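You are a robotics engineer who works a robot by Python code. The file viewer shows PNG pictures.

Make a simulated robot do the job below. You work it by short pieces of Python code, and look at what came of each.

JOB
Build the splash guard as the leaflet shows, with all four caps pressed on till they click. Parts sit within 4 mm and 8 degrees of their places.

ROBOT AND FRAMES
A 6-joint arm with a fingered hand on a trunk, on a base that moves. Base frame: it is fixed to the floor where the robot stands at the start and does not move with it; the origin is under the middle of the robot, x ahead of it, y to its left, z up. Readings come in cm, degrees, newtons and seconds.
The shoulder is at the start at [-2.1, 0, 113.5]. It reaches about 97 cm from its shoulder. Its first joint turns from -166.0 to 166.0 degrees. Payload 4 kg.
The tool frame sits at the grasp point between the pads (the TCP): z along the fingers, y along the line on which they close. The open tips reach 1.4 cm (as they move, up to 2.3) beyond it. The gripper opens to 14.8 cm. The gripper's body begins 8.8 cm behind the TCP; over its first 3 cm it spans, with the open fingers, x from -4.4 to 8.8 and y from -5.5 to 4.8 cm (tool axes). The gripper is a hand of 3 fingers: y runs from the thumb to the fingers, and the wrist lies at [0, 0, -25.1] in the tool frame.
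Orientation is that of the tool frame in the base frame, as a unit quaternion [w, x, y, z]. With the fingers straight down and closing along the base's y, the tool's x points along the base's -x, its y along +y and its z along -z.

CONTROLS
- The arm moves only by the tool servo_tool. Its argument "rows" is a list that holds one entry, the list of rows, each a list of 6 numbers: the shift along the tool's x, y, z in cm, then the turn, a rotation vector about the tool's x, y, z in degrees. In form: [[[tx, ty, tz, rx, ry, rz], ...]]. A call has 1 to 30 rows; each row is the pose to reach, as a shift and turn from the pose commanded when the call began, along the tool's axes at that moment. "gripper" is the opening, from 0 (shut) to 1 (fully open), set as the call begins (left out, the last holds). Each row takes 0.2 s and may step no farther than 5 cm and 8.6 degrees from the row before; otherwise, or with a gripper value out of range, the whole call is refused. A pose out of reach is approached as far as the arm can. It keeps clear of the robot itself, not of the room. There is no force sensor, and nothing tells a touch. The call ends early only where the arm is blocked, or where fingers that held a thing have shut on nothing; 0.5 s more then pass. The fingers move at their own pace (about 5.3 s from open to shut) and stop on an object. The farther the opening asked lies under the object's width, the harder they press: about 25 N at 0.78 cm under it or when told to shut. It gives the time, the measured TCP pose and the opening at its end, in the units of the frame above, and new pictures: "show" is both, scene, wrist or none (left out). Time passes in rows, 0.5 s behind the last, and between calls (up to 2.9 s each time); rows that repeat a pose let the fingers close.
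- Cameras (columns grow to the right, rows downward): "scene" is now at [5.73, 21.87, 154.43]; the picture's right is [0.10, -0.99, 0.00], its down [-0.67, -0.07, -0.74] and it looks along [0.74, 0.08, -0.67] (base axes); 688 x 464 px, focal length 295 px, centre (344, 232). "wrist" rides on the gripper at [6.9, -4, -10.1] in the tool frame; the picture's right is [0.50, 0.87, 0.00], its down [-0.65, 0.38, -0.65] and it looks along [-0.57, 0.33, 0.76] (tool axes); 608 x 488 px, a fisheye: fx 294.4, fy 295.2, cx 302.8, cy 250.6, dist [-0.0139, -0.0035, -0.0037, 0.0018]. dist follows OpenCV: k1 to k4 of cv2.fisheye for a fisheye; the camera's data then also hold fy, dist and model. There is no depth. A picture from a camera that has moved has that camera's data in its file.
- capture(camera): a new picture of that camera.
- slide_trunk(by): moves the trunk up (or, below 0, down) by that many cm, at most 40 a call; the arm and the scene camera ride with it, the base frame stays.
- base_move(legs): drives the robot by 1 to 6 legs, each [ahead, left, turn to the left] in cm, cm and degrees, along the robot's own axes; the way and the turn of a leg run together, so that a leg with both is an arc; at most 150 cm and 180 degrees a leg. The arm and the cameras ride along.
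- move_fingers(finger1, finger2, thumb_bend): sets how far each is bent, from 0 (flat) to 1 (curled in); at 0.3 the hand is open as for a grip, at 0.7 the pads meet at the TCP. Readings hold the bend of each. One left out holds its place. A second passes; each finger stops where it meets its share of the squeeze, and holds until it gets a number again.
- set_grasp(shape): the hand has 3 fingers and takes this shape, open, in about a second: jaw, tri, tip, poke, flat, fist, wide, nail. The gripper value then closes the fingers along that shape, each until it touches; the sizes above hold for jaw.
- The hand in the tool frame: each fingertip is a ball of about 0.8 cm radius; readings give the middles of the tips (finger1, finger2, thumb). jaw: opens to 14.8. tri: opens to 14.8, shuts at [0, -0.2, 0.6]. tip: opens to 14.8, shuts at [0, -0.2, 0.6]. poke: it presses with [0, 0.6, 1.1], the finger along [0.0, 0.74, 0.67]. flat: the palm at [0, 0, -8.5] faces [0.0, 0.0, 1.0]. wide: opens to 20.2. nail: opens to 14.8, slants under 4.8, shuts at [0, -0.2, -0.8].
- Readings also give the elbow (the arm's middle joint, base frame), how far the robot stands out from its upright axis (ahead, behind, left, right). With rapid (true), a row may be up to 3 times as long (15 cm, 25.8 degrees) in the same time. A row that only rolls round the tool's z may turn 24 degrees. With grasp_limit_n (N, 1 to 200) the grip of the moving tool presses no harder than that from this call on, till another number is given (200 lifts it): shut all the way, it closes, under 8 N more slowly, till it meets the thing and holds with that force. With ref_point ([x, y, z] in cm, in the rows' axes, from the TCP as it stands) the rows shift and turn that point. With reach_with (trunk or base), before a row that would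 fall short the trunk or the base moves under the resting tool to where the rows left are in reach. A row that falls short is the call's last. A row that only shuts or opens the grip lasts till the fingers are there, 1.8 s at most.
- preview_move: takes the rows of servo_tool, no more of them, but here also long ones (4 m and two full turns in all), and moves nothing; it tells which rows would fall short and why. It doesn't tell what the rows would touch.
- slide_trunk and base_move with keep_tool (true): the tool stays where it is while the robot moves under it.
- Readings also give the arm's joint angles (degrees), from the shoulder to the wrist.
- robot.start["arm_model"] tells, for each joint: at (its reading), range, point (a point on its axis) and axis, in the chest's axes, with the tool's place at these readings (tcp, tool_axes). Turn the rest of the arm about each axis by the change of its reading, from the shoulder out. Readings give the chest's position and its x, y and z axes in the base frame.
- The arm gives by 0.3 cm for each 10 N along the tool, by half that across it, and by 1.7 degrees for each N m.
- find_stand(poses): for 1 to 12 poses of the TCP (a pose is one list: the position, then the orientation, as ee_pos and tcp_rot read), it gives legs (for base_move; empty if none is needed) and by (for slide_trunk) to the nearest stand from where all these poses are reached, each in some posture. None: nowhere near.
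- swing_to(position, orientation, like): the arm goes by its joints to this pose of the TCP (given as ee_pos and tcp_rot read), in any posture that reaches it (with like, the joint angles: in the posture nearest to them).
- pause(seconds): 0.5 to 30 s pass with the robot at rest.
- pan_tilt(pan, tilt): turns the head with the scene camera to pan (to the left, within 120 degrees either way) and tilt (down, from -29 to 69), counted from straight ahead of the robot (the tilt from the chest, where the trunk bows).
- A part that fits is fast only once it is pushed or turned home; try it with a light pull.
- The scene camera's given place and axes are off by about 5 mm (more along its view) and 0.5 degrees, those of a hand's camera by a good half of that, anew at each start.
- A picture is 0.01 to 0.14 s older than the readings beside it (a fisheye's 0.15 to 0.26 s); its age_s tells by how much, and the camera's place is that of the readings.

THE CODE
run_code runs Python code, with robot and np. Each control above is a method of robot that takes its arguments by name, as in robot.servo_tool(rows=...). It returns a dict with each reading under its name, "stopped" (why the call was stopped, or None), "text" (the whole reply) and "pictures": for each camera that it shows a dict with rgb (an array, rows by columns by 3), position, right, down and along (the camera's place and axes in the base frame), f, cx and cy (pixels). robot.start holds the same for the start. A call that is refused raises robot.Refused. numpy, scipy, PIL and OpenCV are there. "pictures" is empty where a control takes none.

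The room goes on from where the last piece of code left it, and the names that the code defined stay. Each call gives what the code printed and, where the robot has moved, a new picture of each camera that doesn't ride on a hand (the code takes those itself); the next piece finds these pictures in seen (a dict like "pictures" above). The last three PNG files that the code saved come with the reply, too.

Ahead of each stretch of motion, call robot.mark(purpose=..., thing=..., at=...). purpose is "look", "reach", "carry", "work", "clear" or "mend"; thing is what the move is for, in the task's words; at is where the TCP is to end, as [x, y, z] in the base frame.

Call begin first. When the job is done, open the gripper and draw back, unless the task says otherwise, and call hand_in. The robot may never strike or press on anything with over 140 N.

Request:
begin()

```text
The code runs in /workdir/runs/start0.
time_s: 0.0
ee_pos: [38.48, -14.49, 112.0]
tcp_rot: [-0.001, 0.0, 1.0, 0.0]
grip_width: 14.8
shape: jaw
bend: [0.3, 0.3, 0.3]
fingertips: [[7.11, 4.09, 0.59], [-7.18, 4.13, 0.58], [-0.01, -8.22, 0.59]]
joint angles: [21.2, 4.2, 0.0, 106.6, 2.9, 62.7, -112.3]
elbow: [8.05, -2.45, 149.4]
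trunk travel left (down, up): [-28.4, 3.3]
robot x, y, heading: [-0.46, 0.18, -0.1]
stands out: [46.8, 27.1, 33.0, 26.0]
chest position: [-5.15, -0.02, 113.88]
chest axes: [[0.9925, 0.0, -0.1221], [0.0, 1.0, 0.0], [0.1221, 0.0, 0.9925]]
head pan, tilt: [5.8, 42.2]
at 0 s; pictures: scene
```

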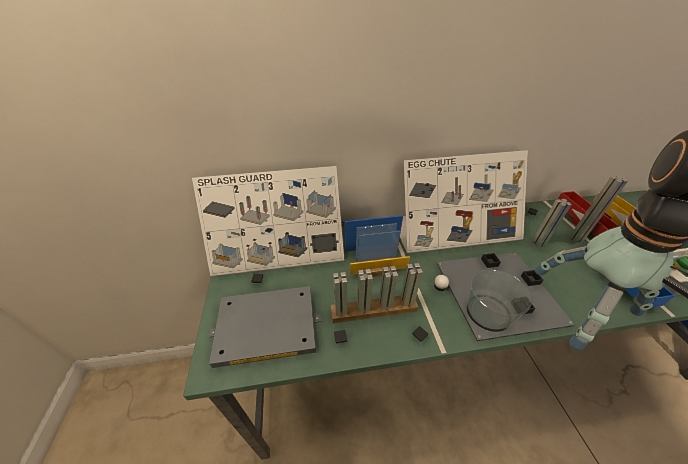

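```python
from PIL import Image
import cv2, json
s=robot.start
for k,v in s.items():
    if k not in('pictures',): print(k, v)
p=s['pictures']['scene']
print({k:v for k,v in p.items() if k!='rgb'})
def crop(p,box,scale,name):
    im=Image.fromarray(p['rgb']).crop(box)
    im=im.resize((int(im.width*scale),int(im.height*scale)),Image.BICUBIC); im.save(name)
crop(p,(180,155,360,285),7,'a.png')
crop(p,(180,200,470,400),5,'b.png')
w=robot.capture(camera='wrist')
print(w.keys())
Image.fromarray(w['pictures']['wrist']['rgb']).save('c.png')
print({k:v for k,v in w['pictures']['wrist'].items() if k!='rgb'})
```

```text
stopped None
text time_s: 0.0
ee_pos: [38.48, -14.49, 112.0]
tcp_rot: [-0.001, 0.0, 1.0, 0.0]
grip_width: 14.8
shape: jaw
bend: [0.3, 0.3, 0.3]
fingertips: [[7.11, 4.09, 0.59], [-7.18, 4.13, 0.58], [-0.01, -8.22, 0.59]]
joint angles: [21.2, 4.2, 0.0, 106.6, 2.9, 62.7, -112.3]
elbow: [8.05, -2.45, 149.4]
trunk travel left (down, up): [-28.4, 3.3]
robot x, y, heading: [-0.46, 0.18, -0.1]
stands out: [46.8, 27.1, 33.0, 26.0]
chest position: [-5.15, -0.02, 113.88]
chest axes: [[0.9925, 0.0, -0.1221], [0.0, 1.0, 0.0], [0.1221, 0.0, 0.9925]]
head pan, tilt: [5.8, 42.2]
time_s 0.0
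ee_pos [38.48, -14.49, 112.0]
tcp_rot [-0.001, 0.0, 1.0, 0.0]
grip_width 14.8
shape jaw
bend [0.3, 0.3, 0.3]
fingertips [[7.11, 4.09, 0.59], [-7.18, 4.13, 0.58], [-0.01, -8.22, 0.59]]
joint angles [21.2, 4.2, 0.0, 106.6, 2.9, 62.7, -112.3]
elbow [8.05, -2.45, 149.4]
trunk travel left (down, up) [-28.4, 3.3]
robot x, y, heading [-0.46, 0.18, -0.1]
stands out [46.8, 27.1, 33.0, 26.0]
chest position [-5.15, -0.02, 113.88]
chest axes [[0.9925, 0.0, -0.1221], [0.0, 1.0, 0.0], [0.1221, 0.0, 0.9925]]
head pan, tilt [5.8, 42.2]
arm_model {'at': [21.16, 4.17, 0.0, 106.59, 2.85, 62.7, -112.33], 'range': [[-164.0, 164.0], [-84.0, 118.0], [0.0, 0.0], [2.0, 147.0], [-164.0, 164.0], [-115.0, 115.0], [-172.0, 172.0]], 'point': [[3.0, 0.0, -16.75], [3.0, 0.0, 0.0], [3.76, -0.3, 11.2], [9.08, -2.35, 37.06], [19.98, -6.57, 36.7], [40.47, -14.5, 28.37], [41.33, -14.5, 21.42]], 'axis': [[0.0, 0.0, -1.0], [0.361, 0.9326, 0.0], [0.0, 0.0, 0.0], [0.361, 0.9326, 0.0], [0.872, -0.3375, -0.3545], [0.377, 0.9251, 0.0466], [0.1226, 0.0, -0.9925]], 'slides': [False, False, False, False, False, False, False], 'tcp': [43.55, -14.5, 3.49], 'tool_axes': [[-0.9925, -0.0001, -0.1226], [-0.0001, 1.0, 0.0], [0.1226, 0.0, -0.9925]]}
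{'position': array([  5.73,  21.87, 154.43]), 'right': array([ 0.1016, -0.9948,  0.    ]), 'down': array([-0.6678, -0.0682, -0.7412]), 'along': array([ 0.7373,  0.0753, -0.6713]), 'f': 294.8, 'cx': 344.0, 'cy': 232.0, 'age_s': 0.029}
dict_keys(['stopped', 'text', 'taken', 'pictures'])
{'position': array([ 31.65, -18.52, 122.2 ]), 'right': array([-5.004e-01,  8.658e-01, -1.000e-04]), 'down': array([0.6541, 0.3781, 0.655 ]), 'along': array([ 0.5673,  0.3277, -0.7556]), 'f': 294.4, 'cx': 302.8, 'cy': 250.6, 'fy': 295.2, 'dist': array([-0.0139, -0.0035, -0.0037,  0.0018]), 'model': 'fisheye', 'age_s': 0.206}
at 0 s; pictures: a.png, b.png, c.png
```

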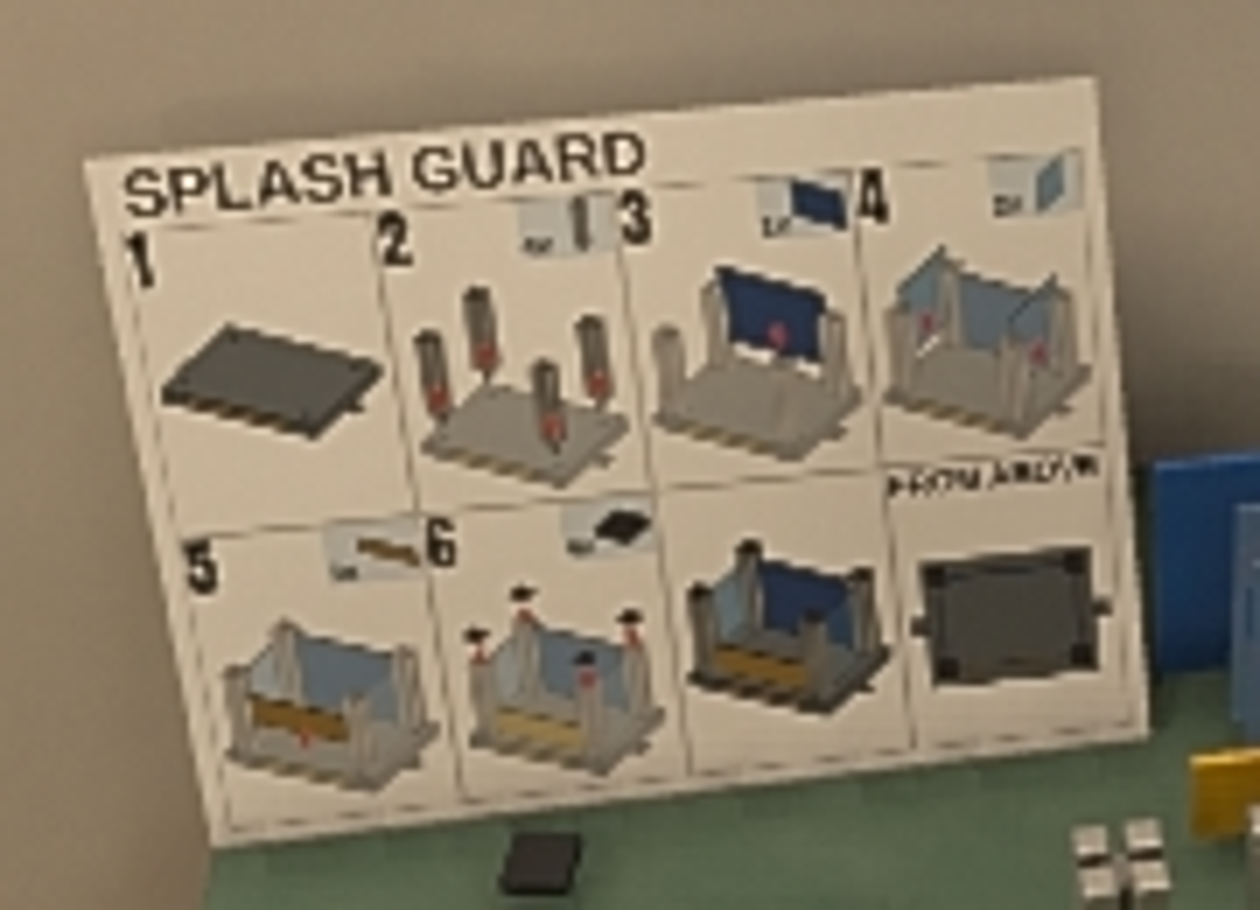

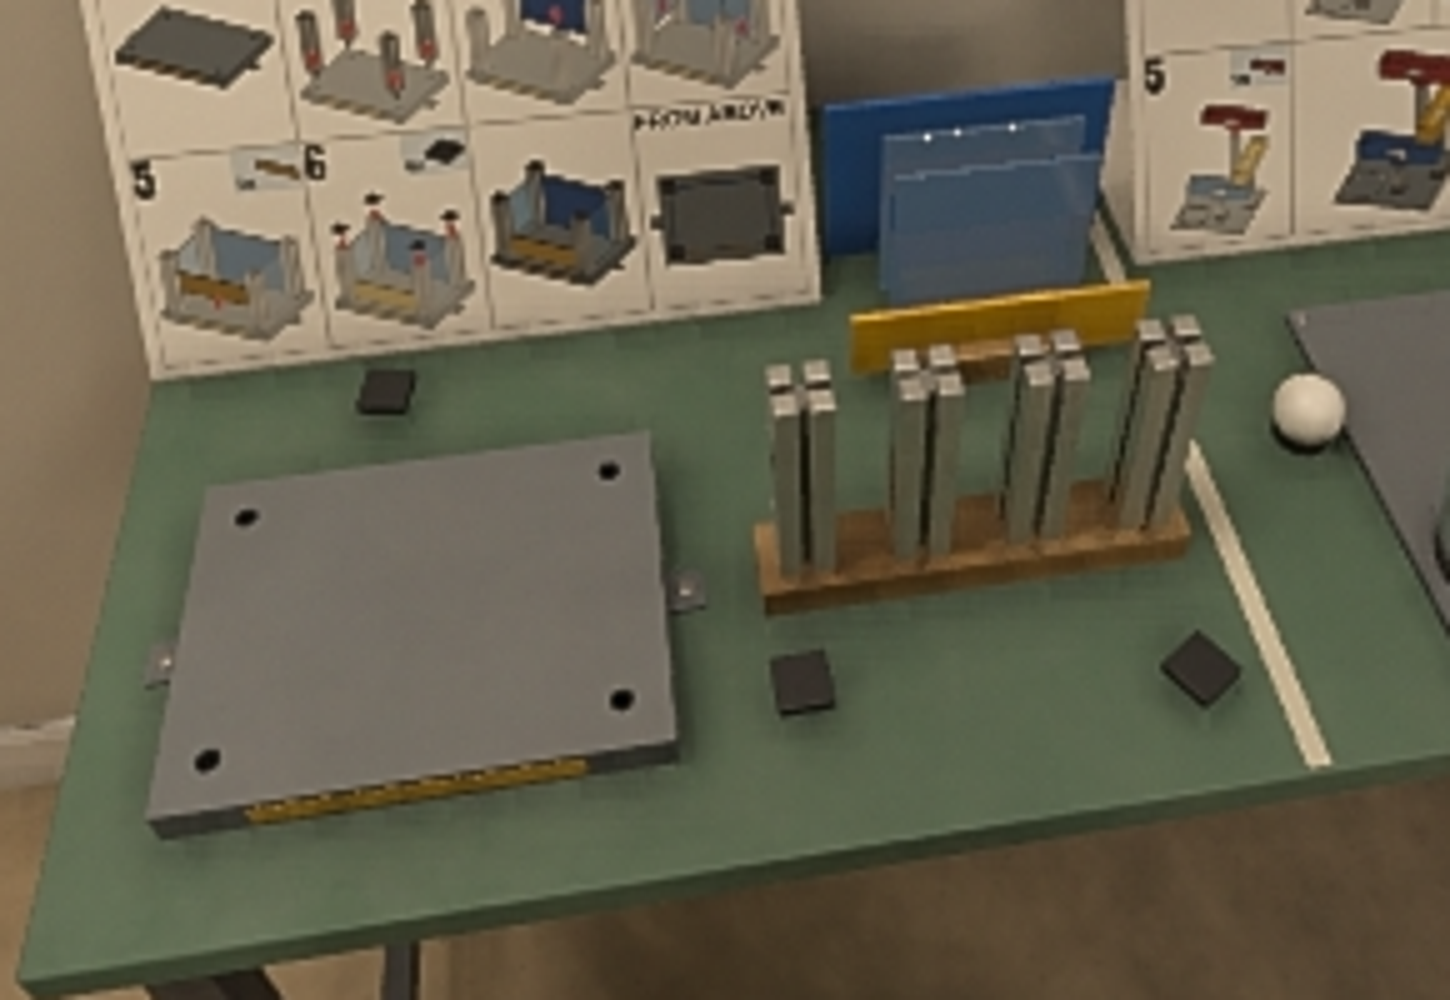

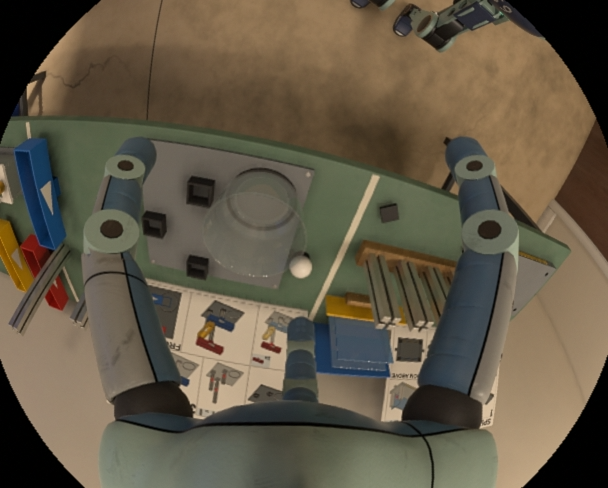

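```python
from scipy.spatial.transform import Rotation as Rot
from scipy.optimize import least_squares
def ray(p,u,v):
    if p.get('model')=='fisheye':
        K=np.array([[p['f'],0,p['cx']],[0,p['fy'],p['cy']],[0,0,1.]])
        xd=(u-p['cx'])/p['f']; yd=(v-p['cy'])/p['fy']; td=np.hypot(xd,yd); k=p['dist']; t=td
        for i in range(20): t=td/(1+k[0]*t**2+k[1]*t**4+k[2]*t**6+k[3]*t**8)
        d=np.array([np.sin(t)*xd/max(td,1e-9),np.sin(t)*yd/max(td,1e-9),np.cos(t)])
    else:
        d=np.array([(u-p['cx'])/p['f'],(v-p['cy'])/p['f'],1.])
    d=d[0]*np.array(p['right'])+d[1]*np.array(p['down'])+d[2]*np.array(p['along'])
    return np.array(p['position'],float),d/np.linalg.norm(d)
def proj(p,X):
    X=np.atleast_2d(np.array(X,float))-np.array(p['position'])
    x=X@np.array(p['right']);y=X@np.array(p['down']);z=X@np.array(p['along'])
    if p.get('model')=='fisheye':
        r=np.hypot(x,y); t=np.arctan2(r,z); k=p['dist']
        td=t*(1+k[0]*t**2+k[1]*t**4+k[2]*t**6+k[3]*t**8)
        o=np.stack([p['cx']+p['f']*td*x/np.maximum(r,1e-9),p['cy']+p['fy']*td*y/np.maximum(r,1e-9)],1)
    else:
        o=np.stack([p['cx']+p['f']*x/z,p['cy']+p['f']*y/z],1)
    return o if len(o)>1 else o[0]
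def onz(p,u,v,z):
    o,d=ray(p,u,v); return o+d*(z-o[2])/d[2]
def tri(obs):
    A=np.zeros((3,3));b=np.zeros(3)
    for p,u,v in obs:
        o,d=ray(p,u,v);M=np.eye(3)-np.outer(d,d);A+=M;b+=M@o
    X=np.linalg.solve(A,b)
    return X,[np.round(proj(p,X)-[u,v],1) for p,u,v in obs]
from PIL import ImageDraw
def zoom(p,box,scale,name,grid=10,marks=None,lines=None,gain=1.0):
    a=np.clip(p['rgb'].astype(float)*gain,0,255).astype(np.uint8)
    im=Image.fromarray(a).crop(box)
    im=im.resize((int(im.width*scale),int(im.height*scale)),Image.BICUBIC)
    d=ImageDraw.Draw(im)
    f=lambda u,v:((u+0.5-box[0])*scale,(v+0.5-box[1])*scale)
    if grid:
        for u in range((box[0]//grid+1)*grid,box[2],grid):
            x=f(u,0)[0]; d.line([x,0,x,7],fill=(255,255,0)); d.text((x+2,7),str(u),fill=(255,255,0))
            for v in range((box[1]//grid+1)*grid,box[3],grid):
                x,y=f(u,v); d.point([x,y],fill=(0,255,255)); d.point([x+1,y],fill=(0,255,255))
        for v in range((box[1]//grid+1)*grid,box[3],grid):
            y=f(0,v)[1]; d.line([0,y,7,y],fill=(255,255,0)); d.text((9,y-4),str(v),fill=(255,255,0))
    if marks is not None:
        for u,v in np.atleast_2d(marks):
            x,y=f(u,v); d.line([x-4,y,x+4,y],fill=(255,0,0)); d.line([x,y-4,x,y+4],fill=(255,0,0))
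    if lines is not None:
        for L in lines:
            d.line([f(u,v) for u,v in L],fill=(255,0,255))
    if name: im.save(name)
    return im
np.set_printoptions(precision=2,suppress=True)
S0=s['pictures']['scene'];W0=w['pictures']['wrist']
print(tri([(S0,441.5,282),(W0,300,265)]))
print(tri([(S0,420,333),(W0,389,212)]))
print(tri([(S0,444,352.5),(W0,375.5,175.5)]))
print(tri([(S0,184,395),(W0,570,250)]))
zoom(S0,(480,160,688,360),6,'a.png')
zoom(W0,(300,160,600,440),4,'b.png')
zoom(W0,(0,100,320,440),4,'c.png')
```

```text
(array([62.76, -1.17, 85.12]), [array([-0. ,  0.4]), array([-0.3,  0.7])])
(array([46.65,  6.2 , 83.54]), [array([0. , 0.2]), array([-0.1,  0.3])])
(array([42.67,  0.54, 82.69]), [array([-0.2, -0.8]), array([ 0.3, -1.2])])
(array([26.7 , 60.82, 81.36]), [array([-0. ,  0.9]), array([-0.2,  0.6])])
at 0 s; pictures: a.png, b.png, c.png
```

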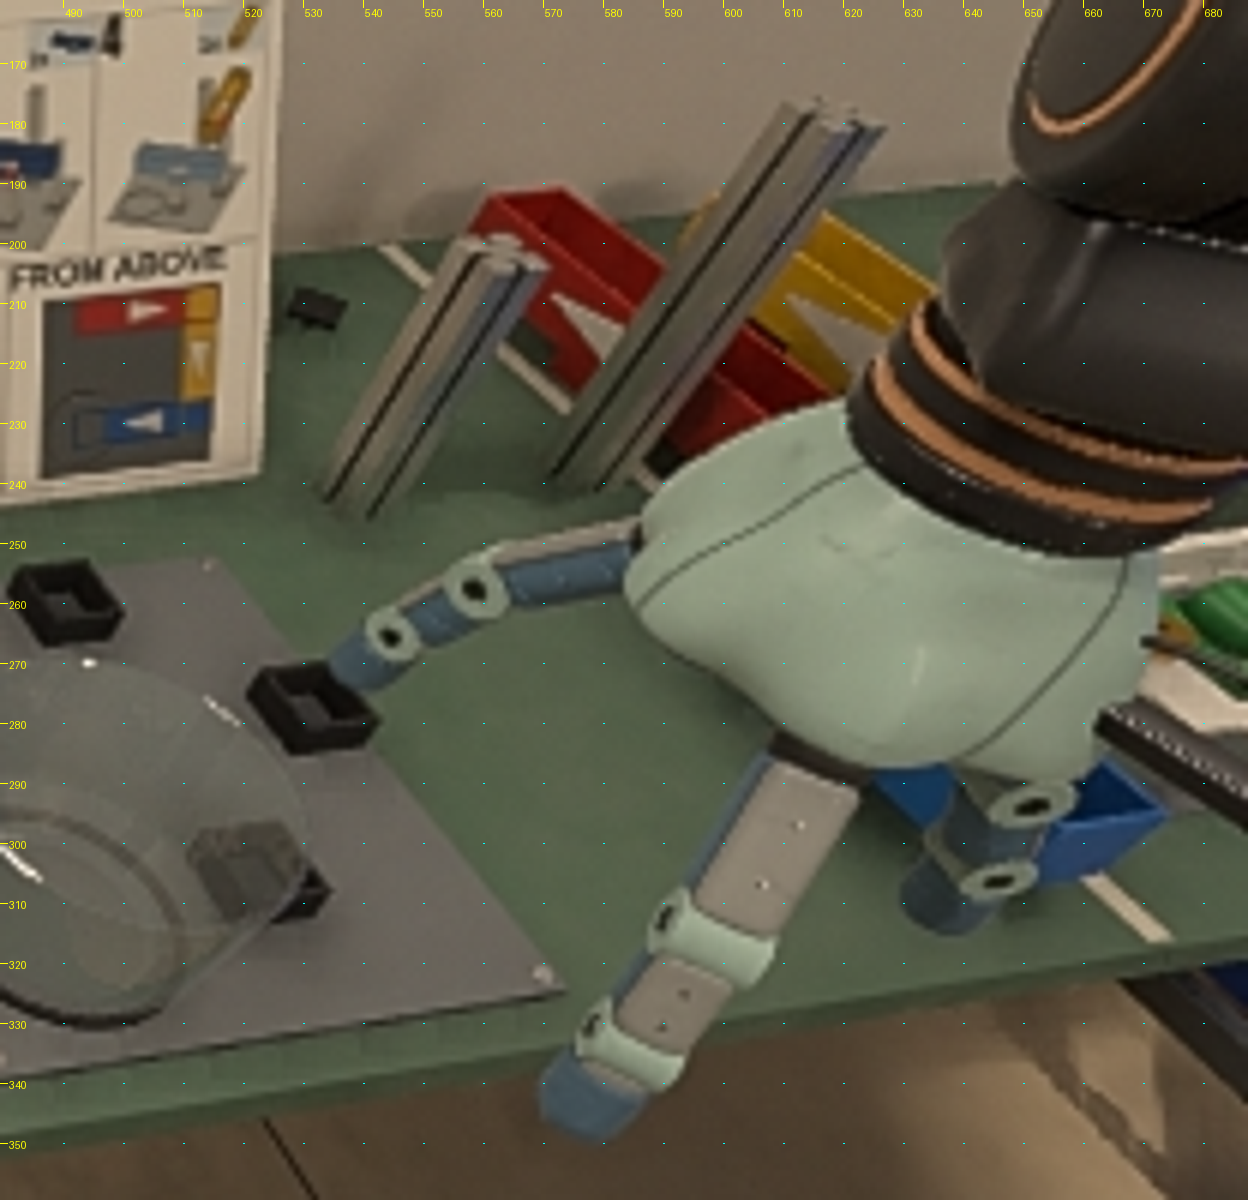

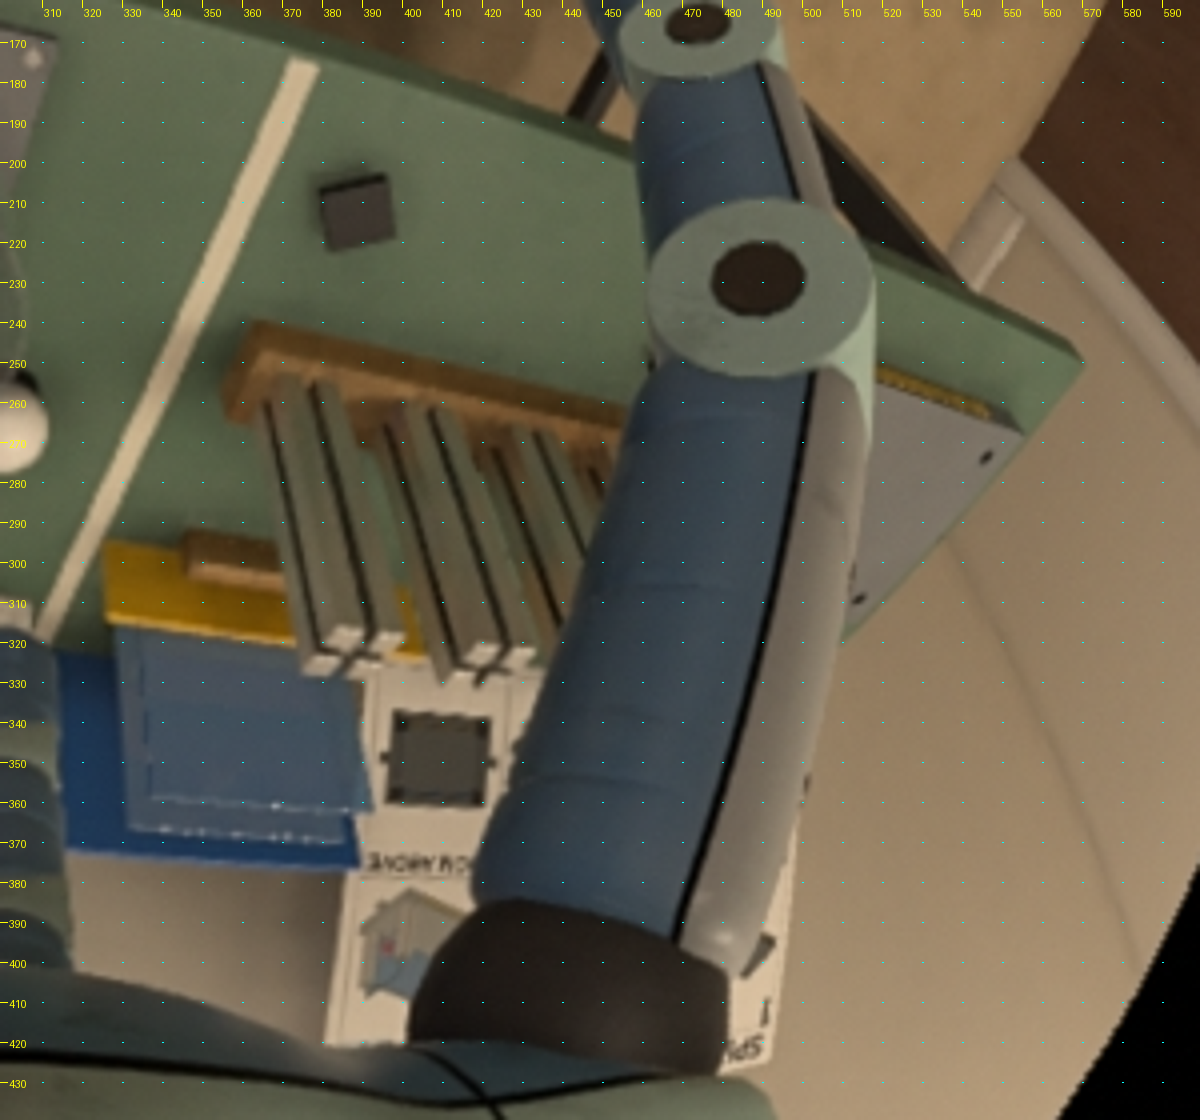

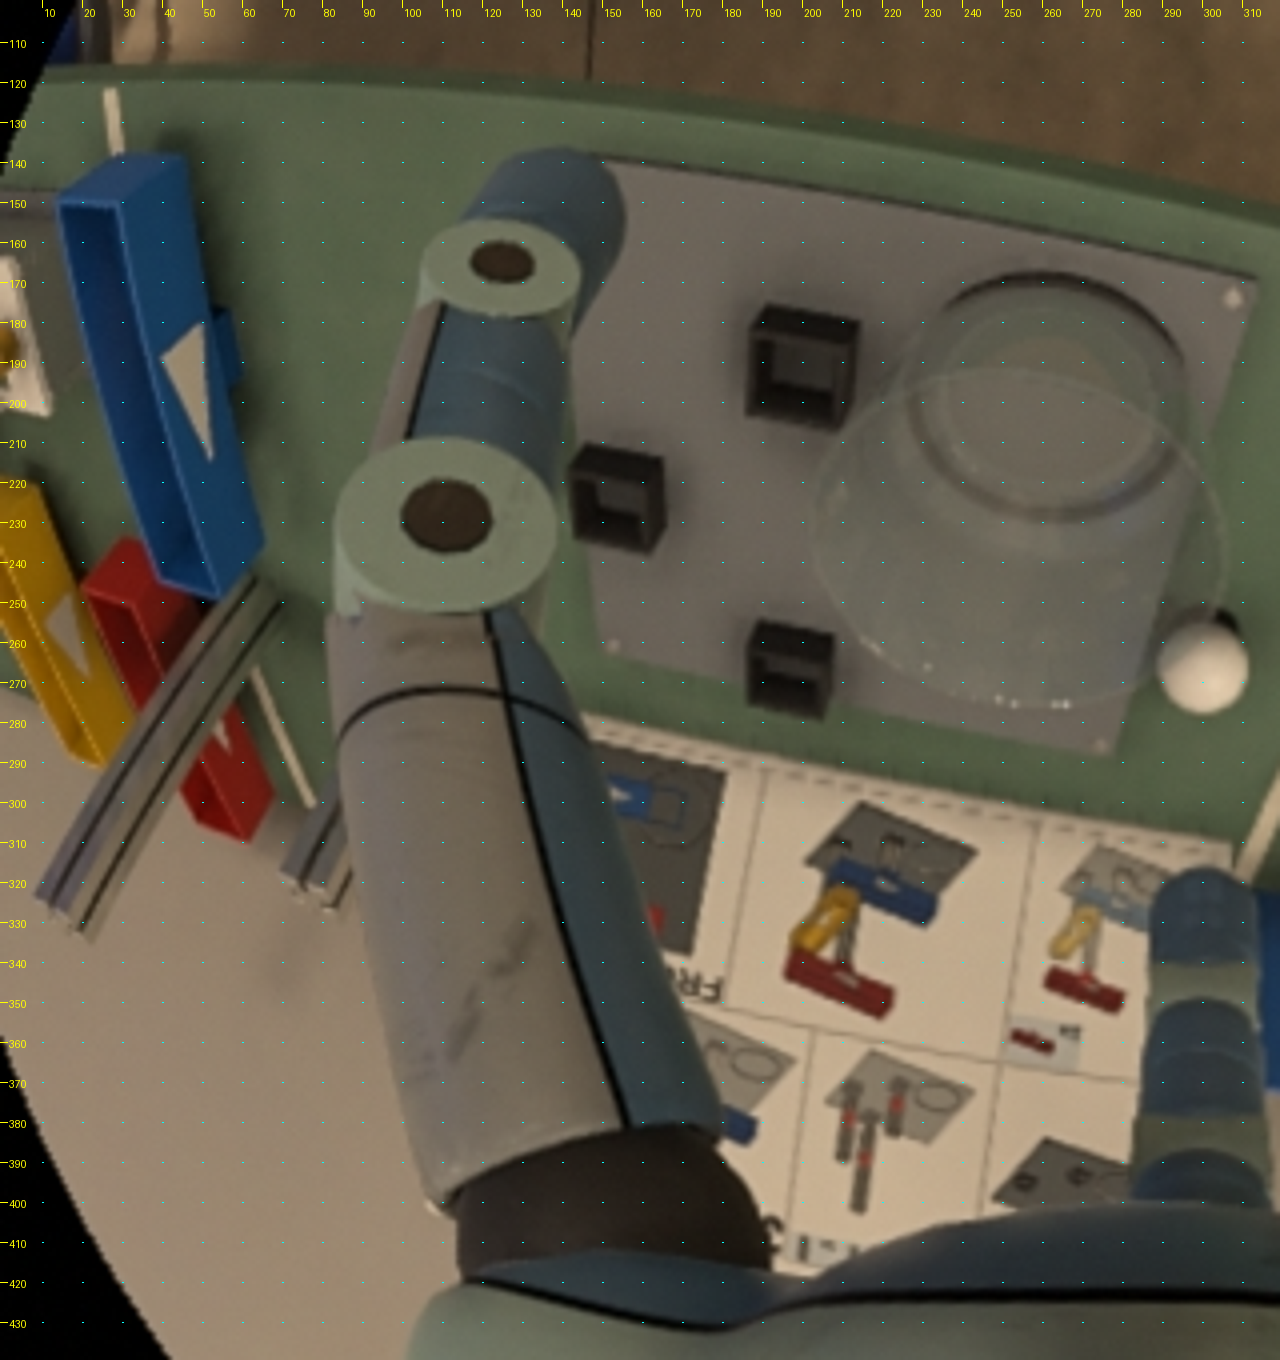

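```python
zt=82.7
for n,(u,v,z) in dict(cornerFL=(184,395,zt),tape=(444,352.5,zt),tape2=(672,316,zt),cap1=(257,277.5,zt+1),cap2=(340,335.5,zt+1),cap3=(420,333,zt+1),cap4=(532,210,zt+1),
  leafL=(210.5,276,zt),leafR=(344,260,zt),leaf2L=(407,252,zt),leaf2R=(522,238,zt),back=(545,200,zt),
  hFL=(221,351.5,zt+2),hFR=(304,339.5,zt+2),hBL=(228.7,303,zt+2),hBR=(301.3,293.5,zt+2),rackFL=(333,322,zt),rackFR=(417.5,310,zt),post_s=(540,245,zt),post_l=(578,240,zt)).items():
    print(n,onz(S0,u,v,z))
print(tri([(S0,414.5,268.5),(W0,387,322.5)]))
print(tri([(S0,389.7,271.3),(W0,421,326.5)]))
print(tri([(S0,409,256.3),(W0,326,313.5)]))
print(tri([(S0,344.5,221),(W0,389.5,376.5)]))
zoom(S0,(325,205,435,345),10,'a.png')
zoom(S0,(200,265,330,375),10,'b.png')
zoom(S0,(515,195,555,225),25,'c.png',grid=5,gain=2)
```

```text
cornerFL [26.49 60.19 82.7 ]
tape [42.45  0.52 82.7 ]
tape2 [ 59.38 -63.55  82.7 ]
cap1 [60.13 54.13 83.7 ]
cap2 [43.81 26.79 83.7 ]
cap3 [46.61  6.23 83.7 ]
cap4 [103.55 -41.74  83.7 ]
leafL [60.   69.17 82.7 ]
leafR [70.9  28.53 82.7 ]
leaf2L [76.68  7.76 82.7 ]
leaf2R [ 87.77 -33.18  82.7 ]
back [112.45 -50.43  82.7 ]
hFL [36.17 55.07 84.7 ]
hFR [41.28 35.6  84.7 ]
hBL [49.77 58.63 84.7 ]
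hBR [54.97 39.19 84.7 ]
rackFL [48.06 29.19 82.7 ]
rackFR [54.18  6.09 82.7 ]
post_s [ 84.74 -38.15  82.7 ]
post_l [ 88.71 -52.43  82.7 ]
(array([55.47,  9.32, 98.37]), [array([-0. ,  0.4]), array([-0.3,  0.6])])
(array([54.  , 15.47, 98.29]), [array([-0. ,  0.4]), array([-0.3,  0.6])])
(array([69.36,  8.34, 87.95]), [array([-0.1,  0.8]), array([-0.6,  1.1])])
(array([74.82, 28.86, 95.59]), [array([-0.3,  1.3]), array([-0.8,  1.5])])
at 0 s; pictures: a.png, b.png, c.png
```

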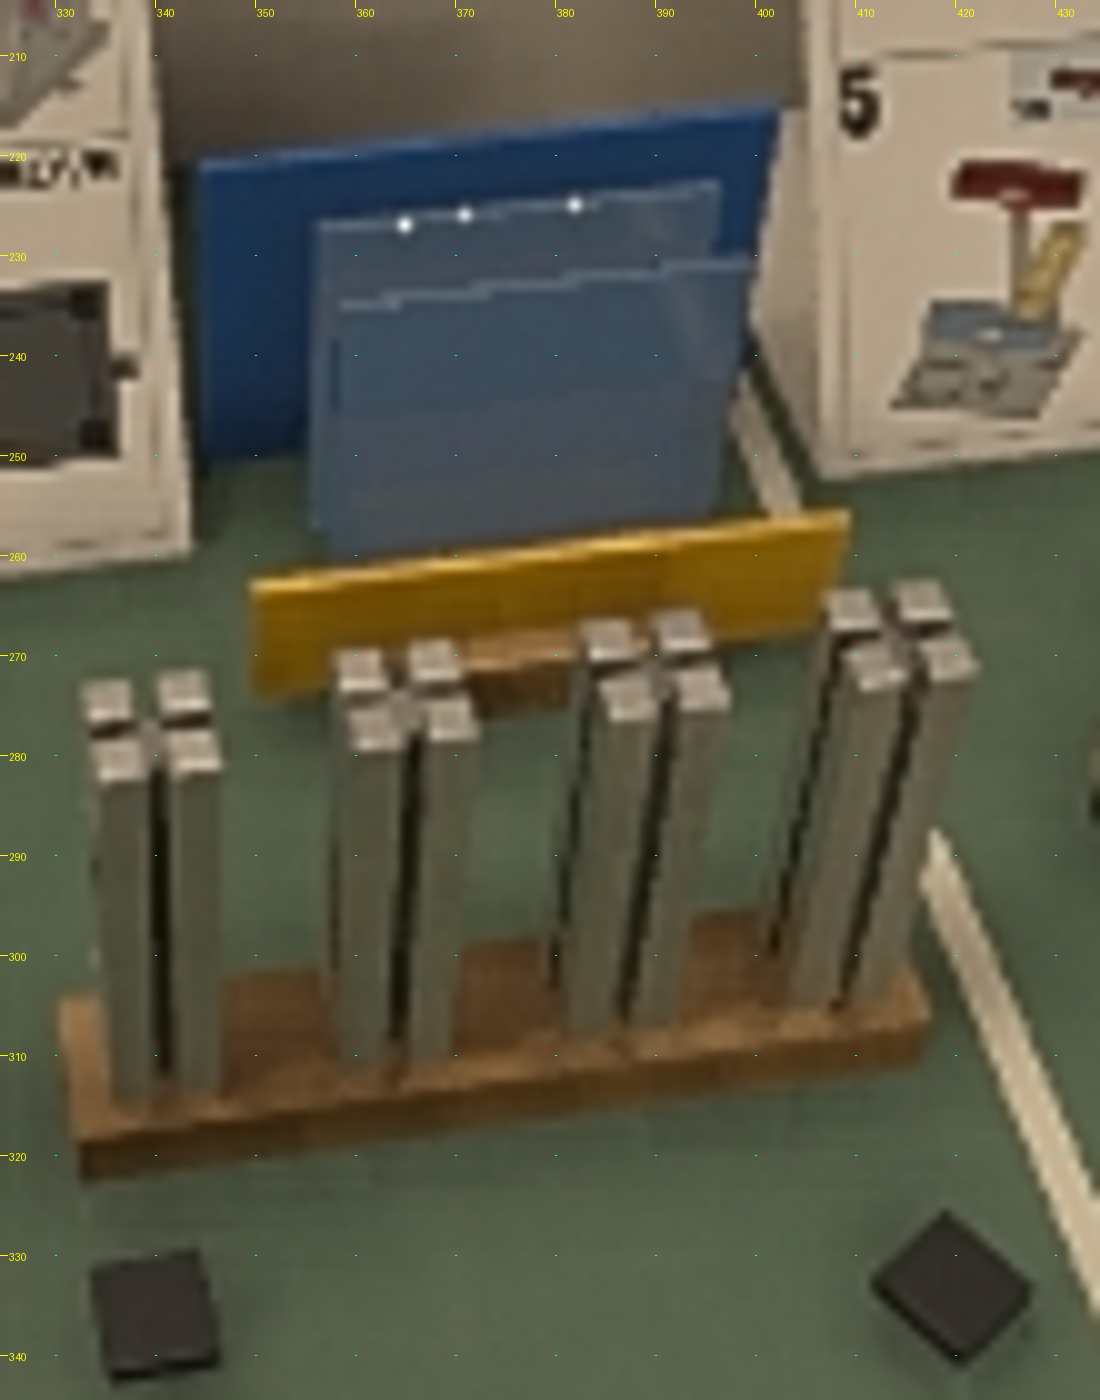

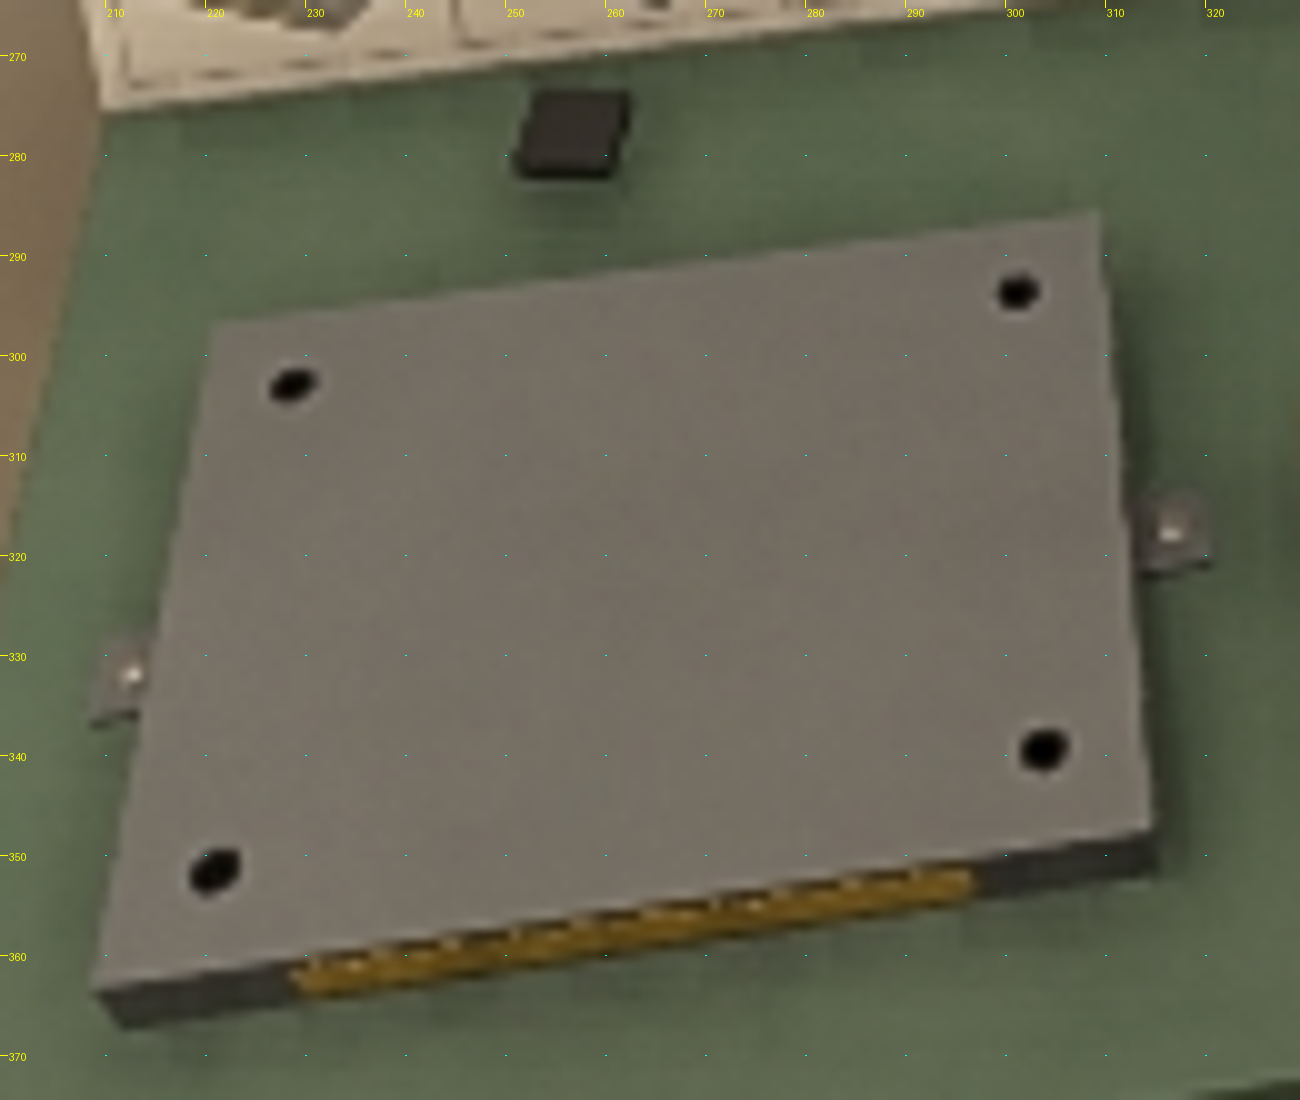

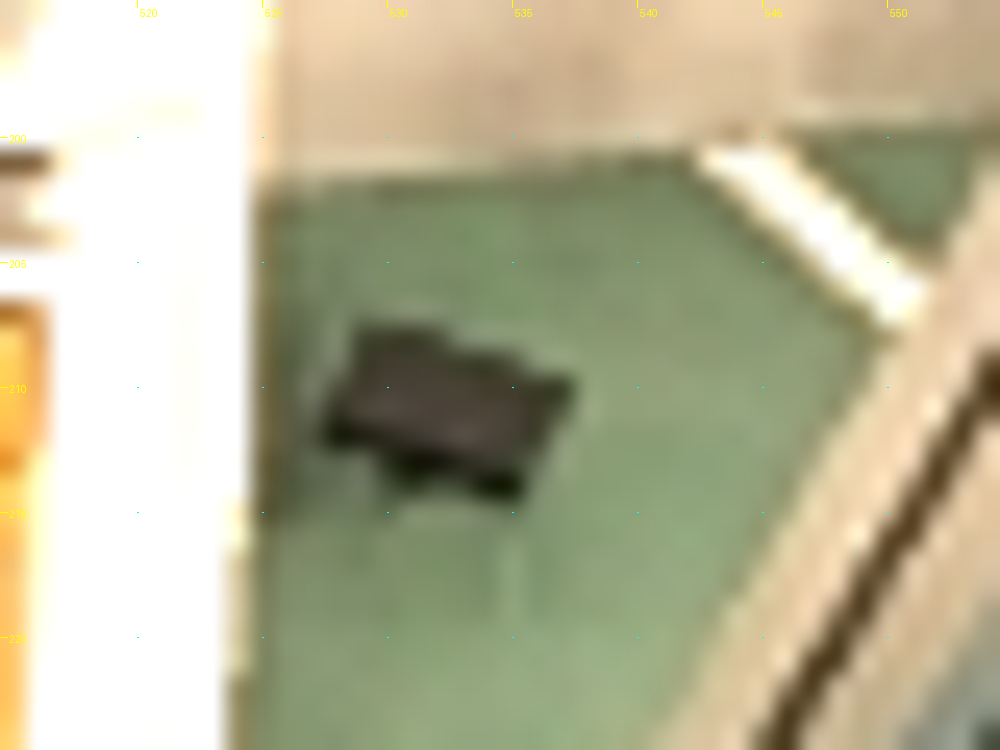

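```python
zoom(W0,(330,0,560,80),6,'a.png',gain=1.5)
for uv in [(405,25),(360,0),(480,15),(530,30)]:
    print(uv,[onz(W0,*uv,z) for z in (100,80,50,20,0)])
def quat(R):
    q=Rot.from_matrix(R).as_quat(); return [q[3],q[0],q[1],q[2]]
def Rq(q): return Rot.from_quat([q[1],q[2],q[3],q[0]]).as_matrix()
def Rz(a): return Rot.from_euler('z',a,degrees=True).as_matrix()
R0=np.diag([-1.,1,-1])
def Rdown(yaw): return Rz(yaw)@R0
P=[[36.2,55,99],[50,58.6,112],[55,39,99],[55.5,9.3,97],[77,19.5,94],[77,19.5,114],[60,54,84],[46.6,6.2,84],[41.3,35.6,112]]
print(robot.find_stand(poses=[p+quat(Rdown(15)) for p in P]))
print(robot.find_stand(poses=[p+quat(Rdown(15)) for p in [[103,-41.5,84],[103,-41.5,110]]]))
```

```text
(405, 25) [array([ 26.29, -13.21, 100.  ]), array([21.45, -8.42, 80.  ]), array([14.21, -1.24, 50.  ]), array([ 6.96,  5.94, 20.  ]), array([ 2.13, 10.73,  0.  ])]
(360, 0) [array([ 26.65, -16.87, 100.  ]), array([ 22.15, -15.38,  80.  ]), array([ 15.4 , -13.15,  50.  ]), array([  8.64, -10.91,  20.  ]), array([ 4.14, -9.43, -0.  ])]
(480, 15) [array([ 20.95,  -9.06, 100.  ]), array([11.32, -0.53, 80.  ]), array([-3.14, 12.25, 50.  ]), array([-17.59,  25.04,  20.  ]), array([-27.22,  33.56,   0.  ])]
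(530, 30) [array([ 17.71,  -4.62, 100.  ]), array([ 5.15,  7.9 , 80.  ]), array([-13.69,  26.68,  50.  ]), array([-32.53,  45.46,  20.  ]), array([-45.09,  57.98,  -0.  ])]
{'stopped': None, 'text': 'legs: [[22.5, 22.5, 0.0], [0.0, 0.0, 15.0]]\nby: 0.0', 'legs': [[22.5, 22.5, 0.0], [0.0, 0.0, 15.0]], 'by': 0.0, 'pictures': {}}
{'stopped': None, 'text': 'legs: [[45.0, -52.5, 0.0]]\nby: 0.0', 'legs': [[45.0, -52.5, 0.0]], 'by': 0.0, 'pictures': {}}
at 0 s; pictures: scene, a.png
```

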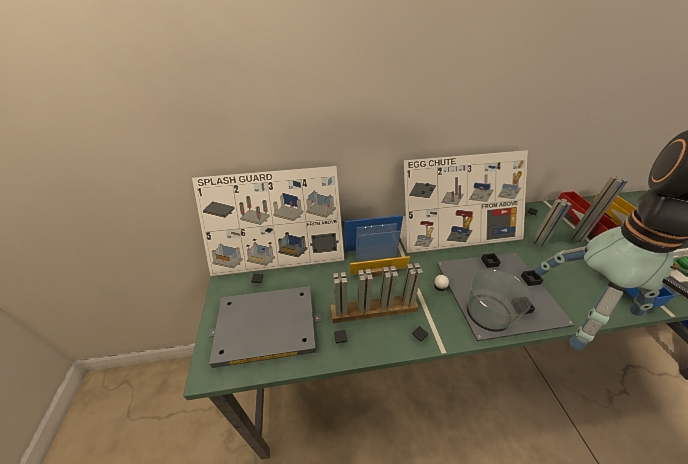

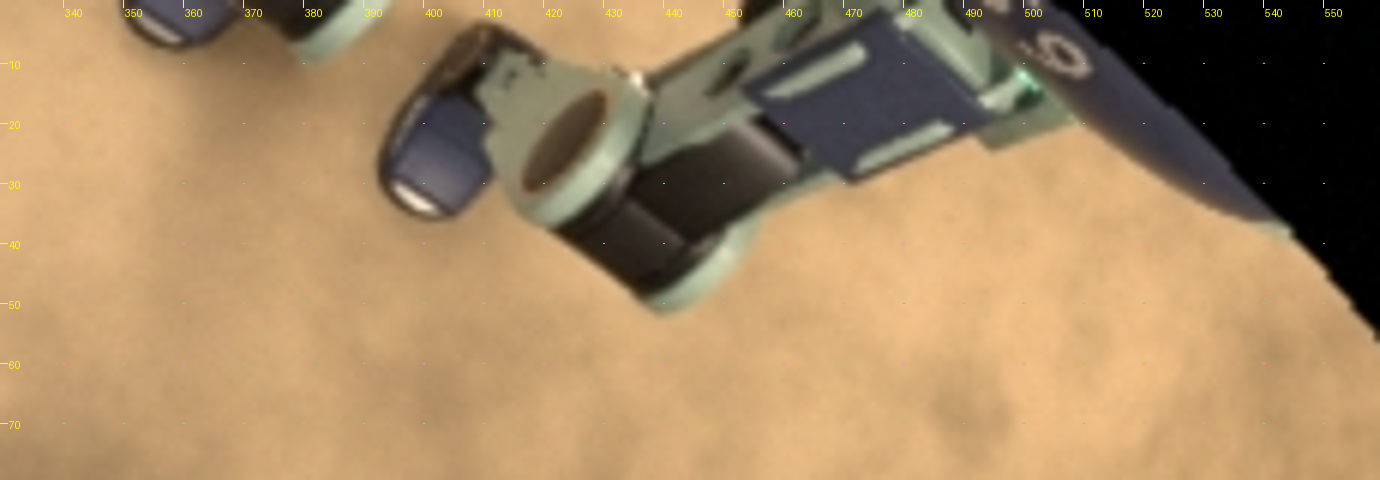

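```python
am=s['arm_model']
def fk(j,chest_p,chest_R):
    R=np.eye(3);t=np.zeros(3)
    for i in range(7):
        ax=np.array(am['axis'][i],float)
        if np.linalg.norm(ax)<.5: continue
        ax/=np.linalg.norm(ax); p=np.array(am['point'][i])
        Ri=Rot.from_rotvec(ax*np.radians(j[i]-am['at'][i])).as_matrix()
        t=t+R@(p-Ri@p); R=R@Ri
    return chest_p+chest_R@(R@np.array(am['tcp'])+t), chest_R@R@np.array(am['tool_axes']).T
print(fk(s['joint angles'],np.array(s['chest position']),np.array(s['chest axes']).T))
robot.mark(purpose='reach',thing='posts in their rack',at=[57.6,12.5,112])
r=robot.base_move(legs=[[18.8,14.4,14.9]])
print(r['text'])
LOG=[]
def snap(r,tag=''):
    w=robot.capture(camera='wrist')['pictures']['wrist']; sc=robot.capture(camera='scene')['pictures']['scene']
    LOG.append(dict(w=w,s=sc,r={k:v for k,v in r.items() if k!='pictures'},tag=tag)); print('snap',len(LOG)-1,tag)
    return w,sc
LOG.append(dict(w=W0,s=S0,r={k:v for k,v in s.items() if k!='pictures'},tag='start'))
W1,S1=snap(r,'stand')
zoom(W1,(0,0,608,488),2,'a.png',grid=50)
print({k:v for k,v in W1.items() if k!='rgb'});print({k:v for k,v in S1.items() if k!='rgb'})
```

```text
(array([ 38.49, -14.53, 112.  ]), array([[-1.,  0.,  0.],
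       [ 0.,  1.,  0.],
       [-0.,  0., -1.]]))
time_s: 2.0
ee_pos: [57.67, 12.08, 112.1]
tcp_rot: [0.001, -0.128, 0.992, 0.0]
grip_width: 14.8
shape: jaw
bend: [0.3, 0.3, 0.3]
fingertips: [[7.11, 4.09, 0.59], [-7.18, 4.13, 0.58], [-0.01, -8.22, 0.59]]
joint angles: [21.2, 4.2, 0.0, 106.6, 2.8, 62.7, -112.3]
elbow: [25.33, 16.6, 149.59]
trunk travel left (down, up): [-28.4, 3.3]
robot x, y, heading: [16.76, 16.64, 14.9]
stands out: [46.7, 27.2, 32.9, 26.0]
chest position: [11.71, 15.16, 113.85]
chest axes: [[0.9603, 0.2513, -0.1214], [-0.2531, 0.9674, 0.0006], [0.1176, 0.0302, 0.9926]]
head pan, tilt: [5.8, 42.2]
snap 1 stand
{'position': array([ 51.91,   6.59, 122.09]), 'right': array([-0.7 ,  0.71, -0.  ]), 'down': array([0.54, 0.53, 0.66]), 'along': array([ 0.47,  0.46, -0.76]), 'f': 294.4, 'cx': 302.8, 'cy': 250.6, 'fy': 295.2, 'dist': array([-0.01, -0.  , -0.  ,  0.  ]), 'model': 'fisheye', 'age_s': 0.209}
{'position': array([ 16.66,  39.03, 154.44]), 'right': array([ 0.35, -0.94, -0.  ]), 'down': array([-0.63, -0.23, -0.74]), 'along': array([ 0.69,  0.26, -0.67]), 'f': 294.8, 'cx': 344.0, 'cy': 232.0, 'age_s': 0.033}
at 2 s; pictures: scene, a.png
```

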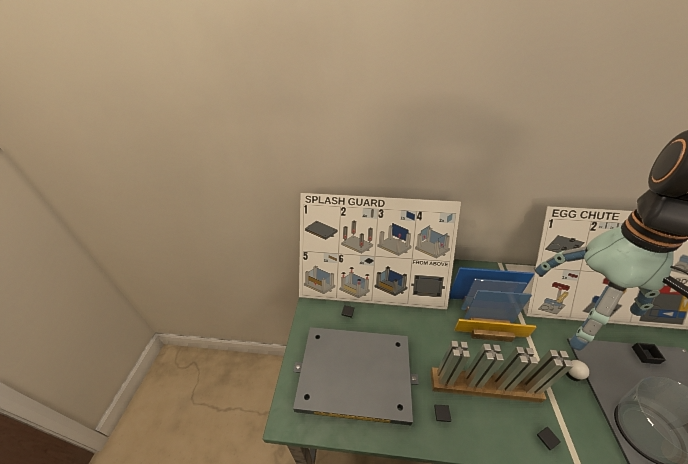

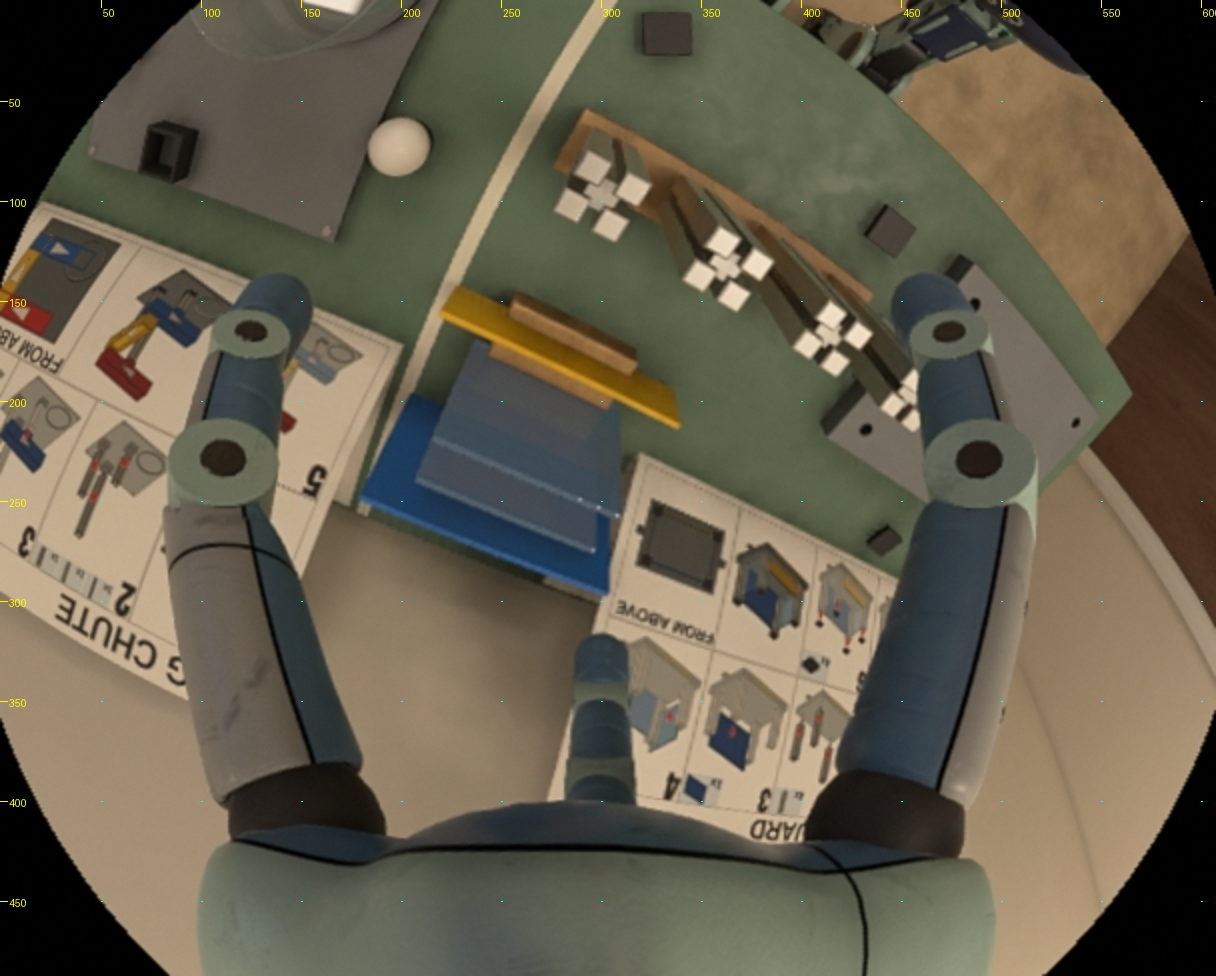

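```python
zoom(W1,(265,45,395,165),10,'a.png')
zoom(W1,(385,95,565,235),8,'b.png')
im=zoom(W1,(270,220,460,420),7,None,grid=0).rotate(180); im.save('c.png')
```

```text
at 2 s; pictures: a.png, b.png, c.png
```

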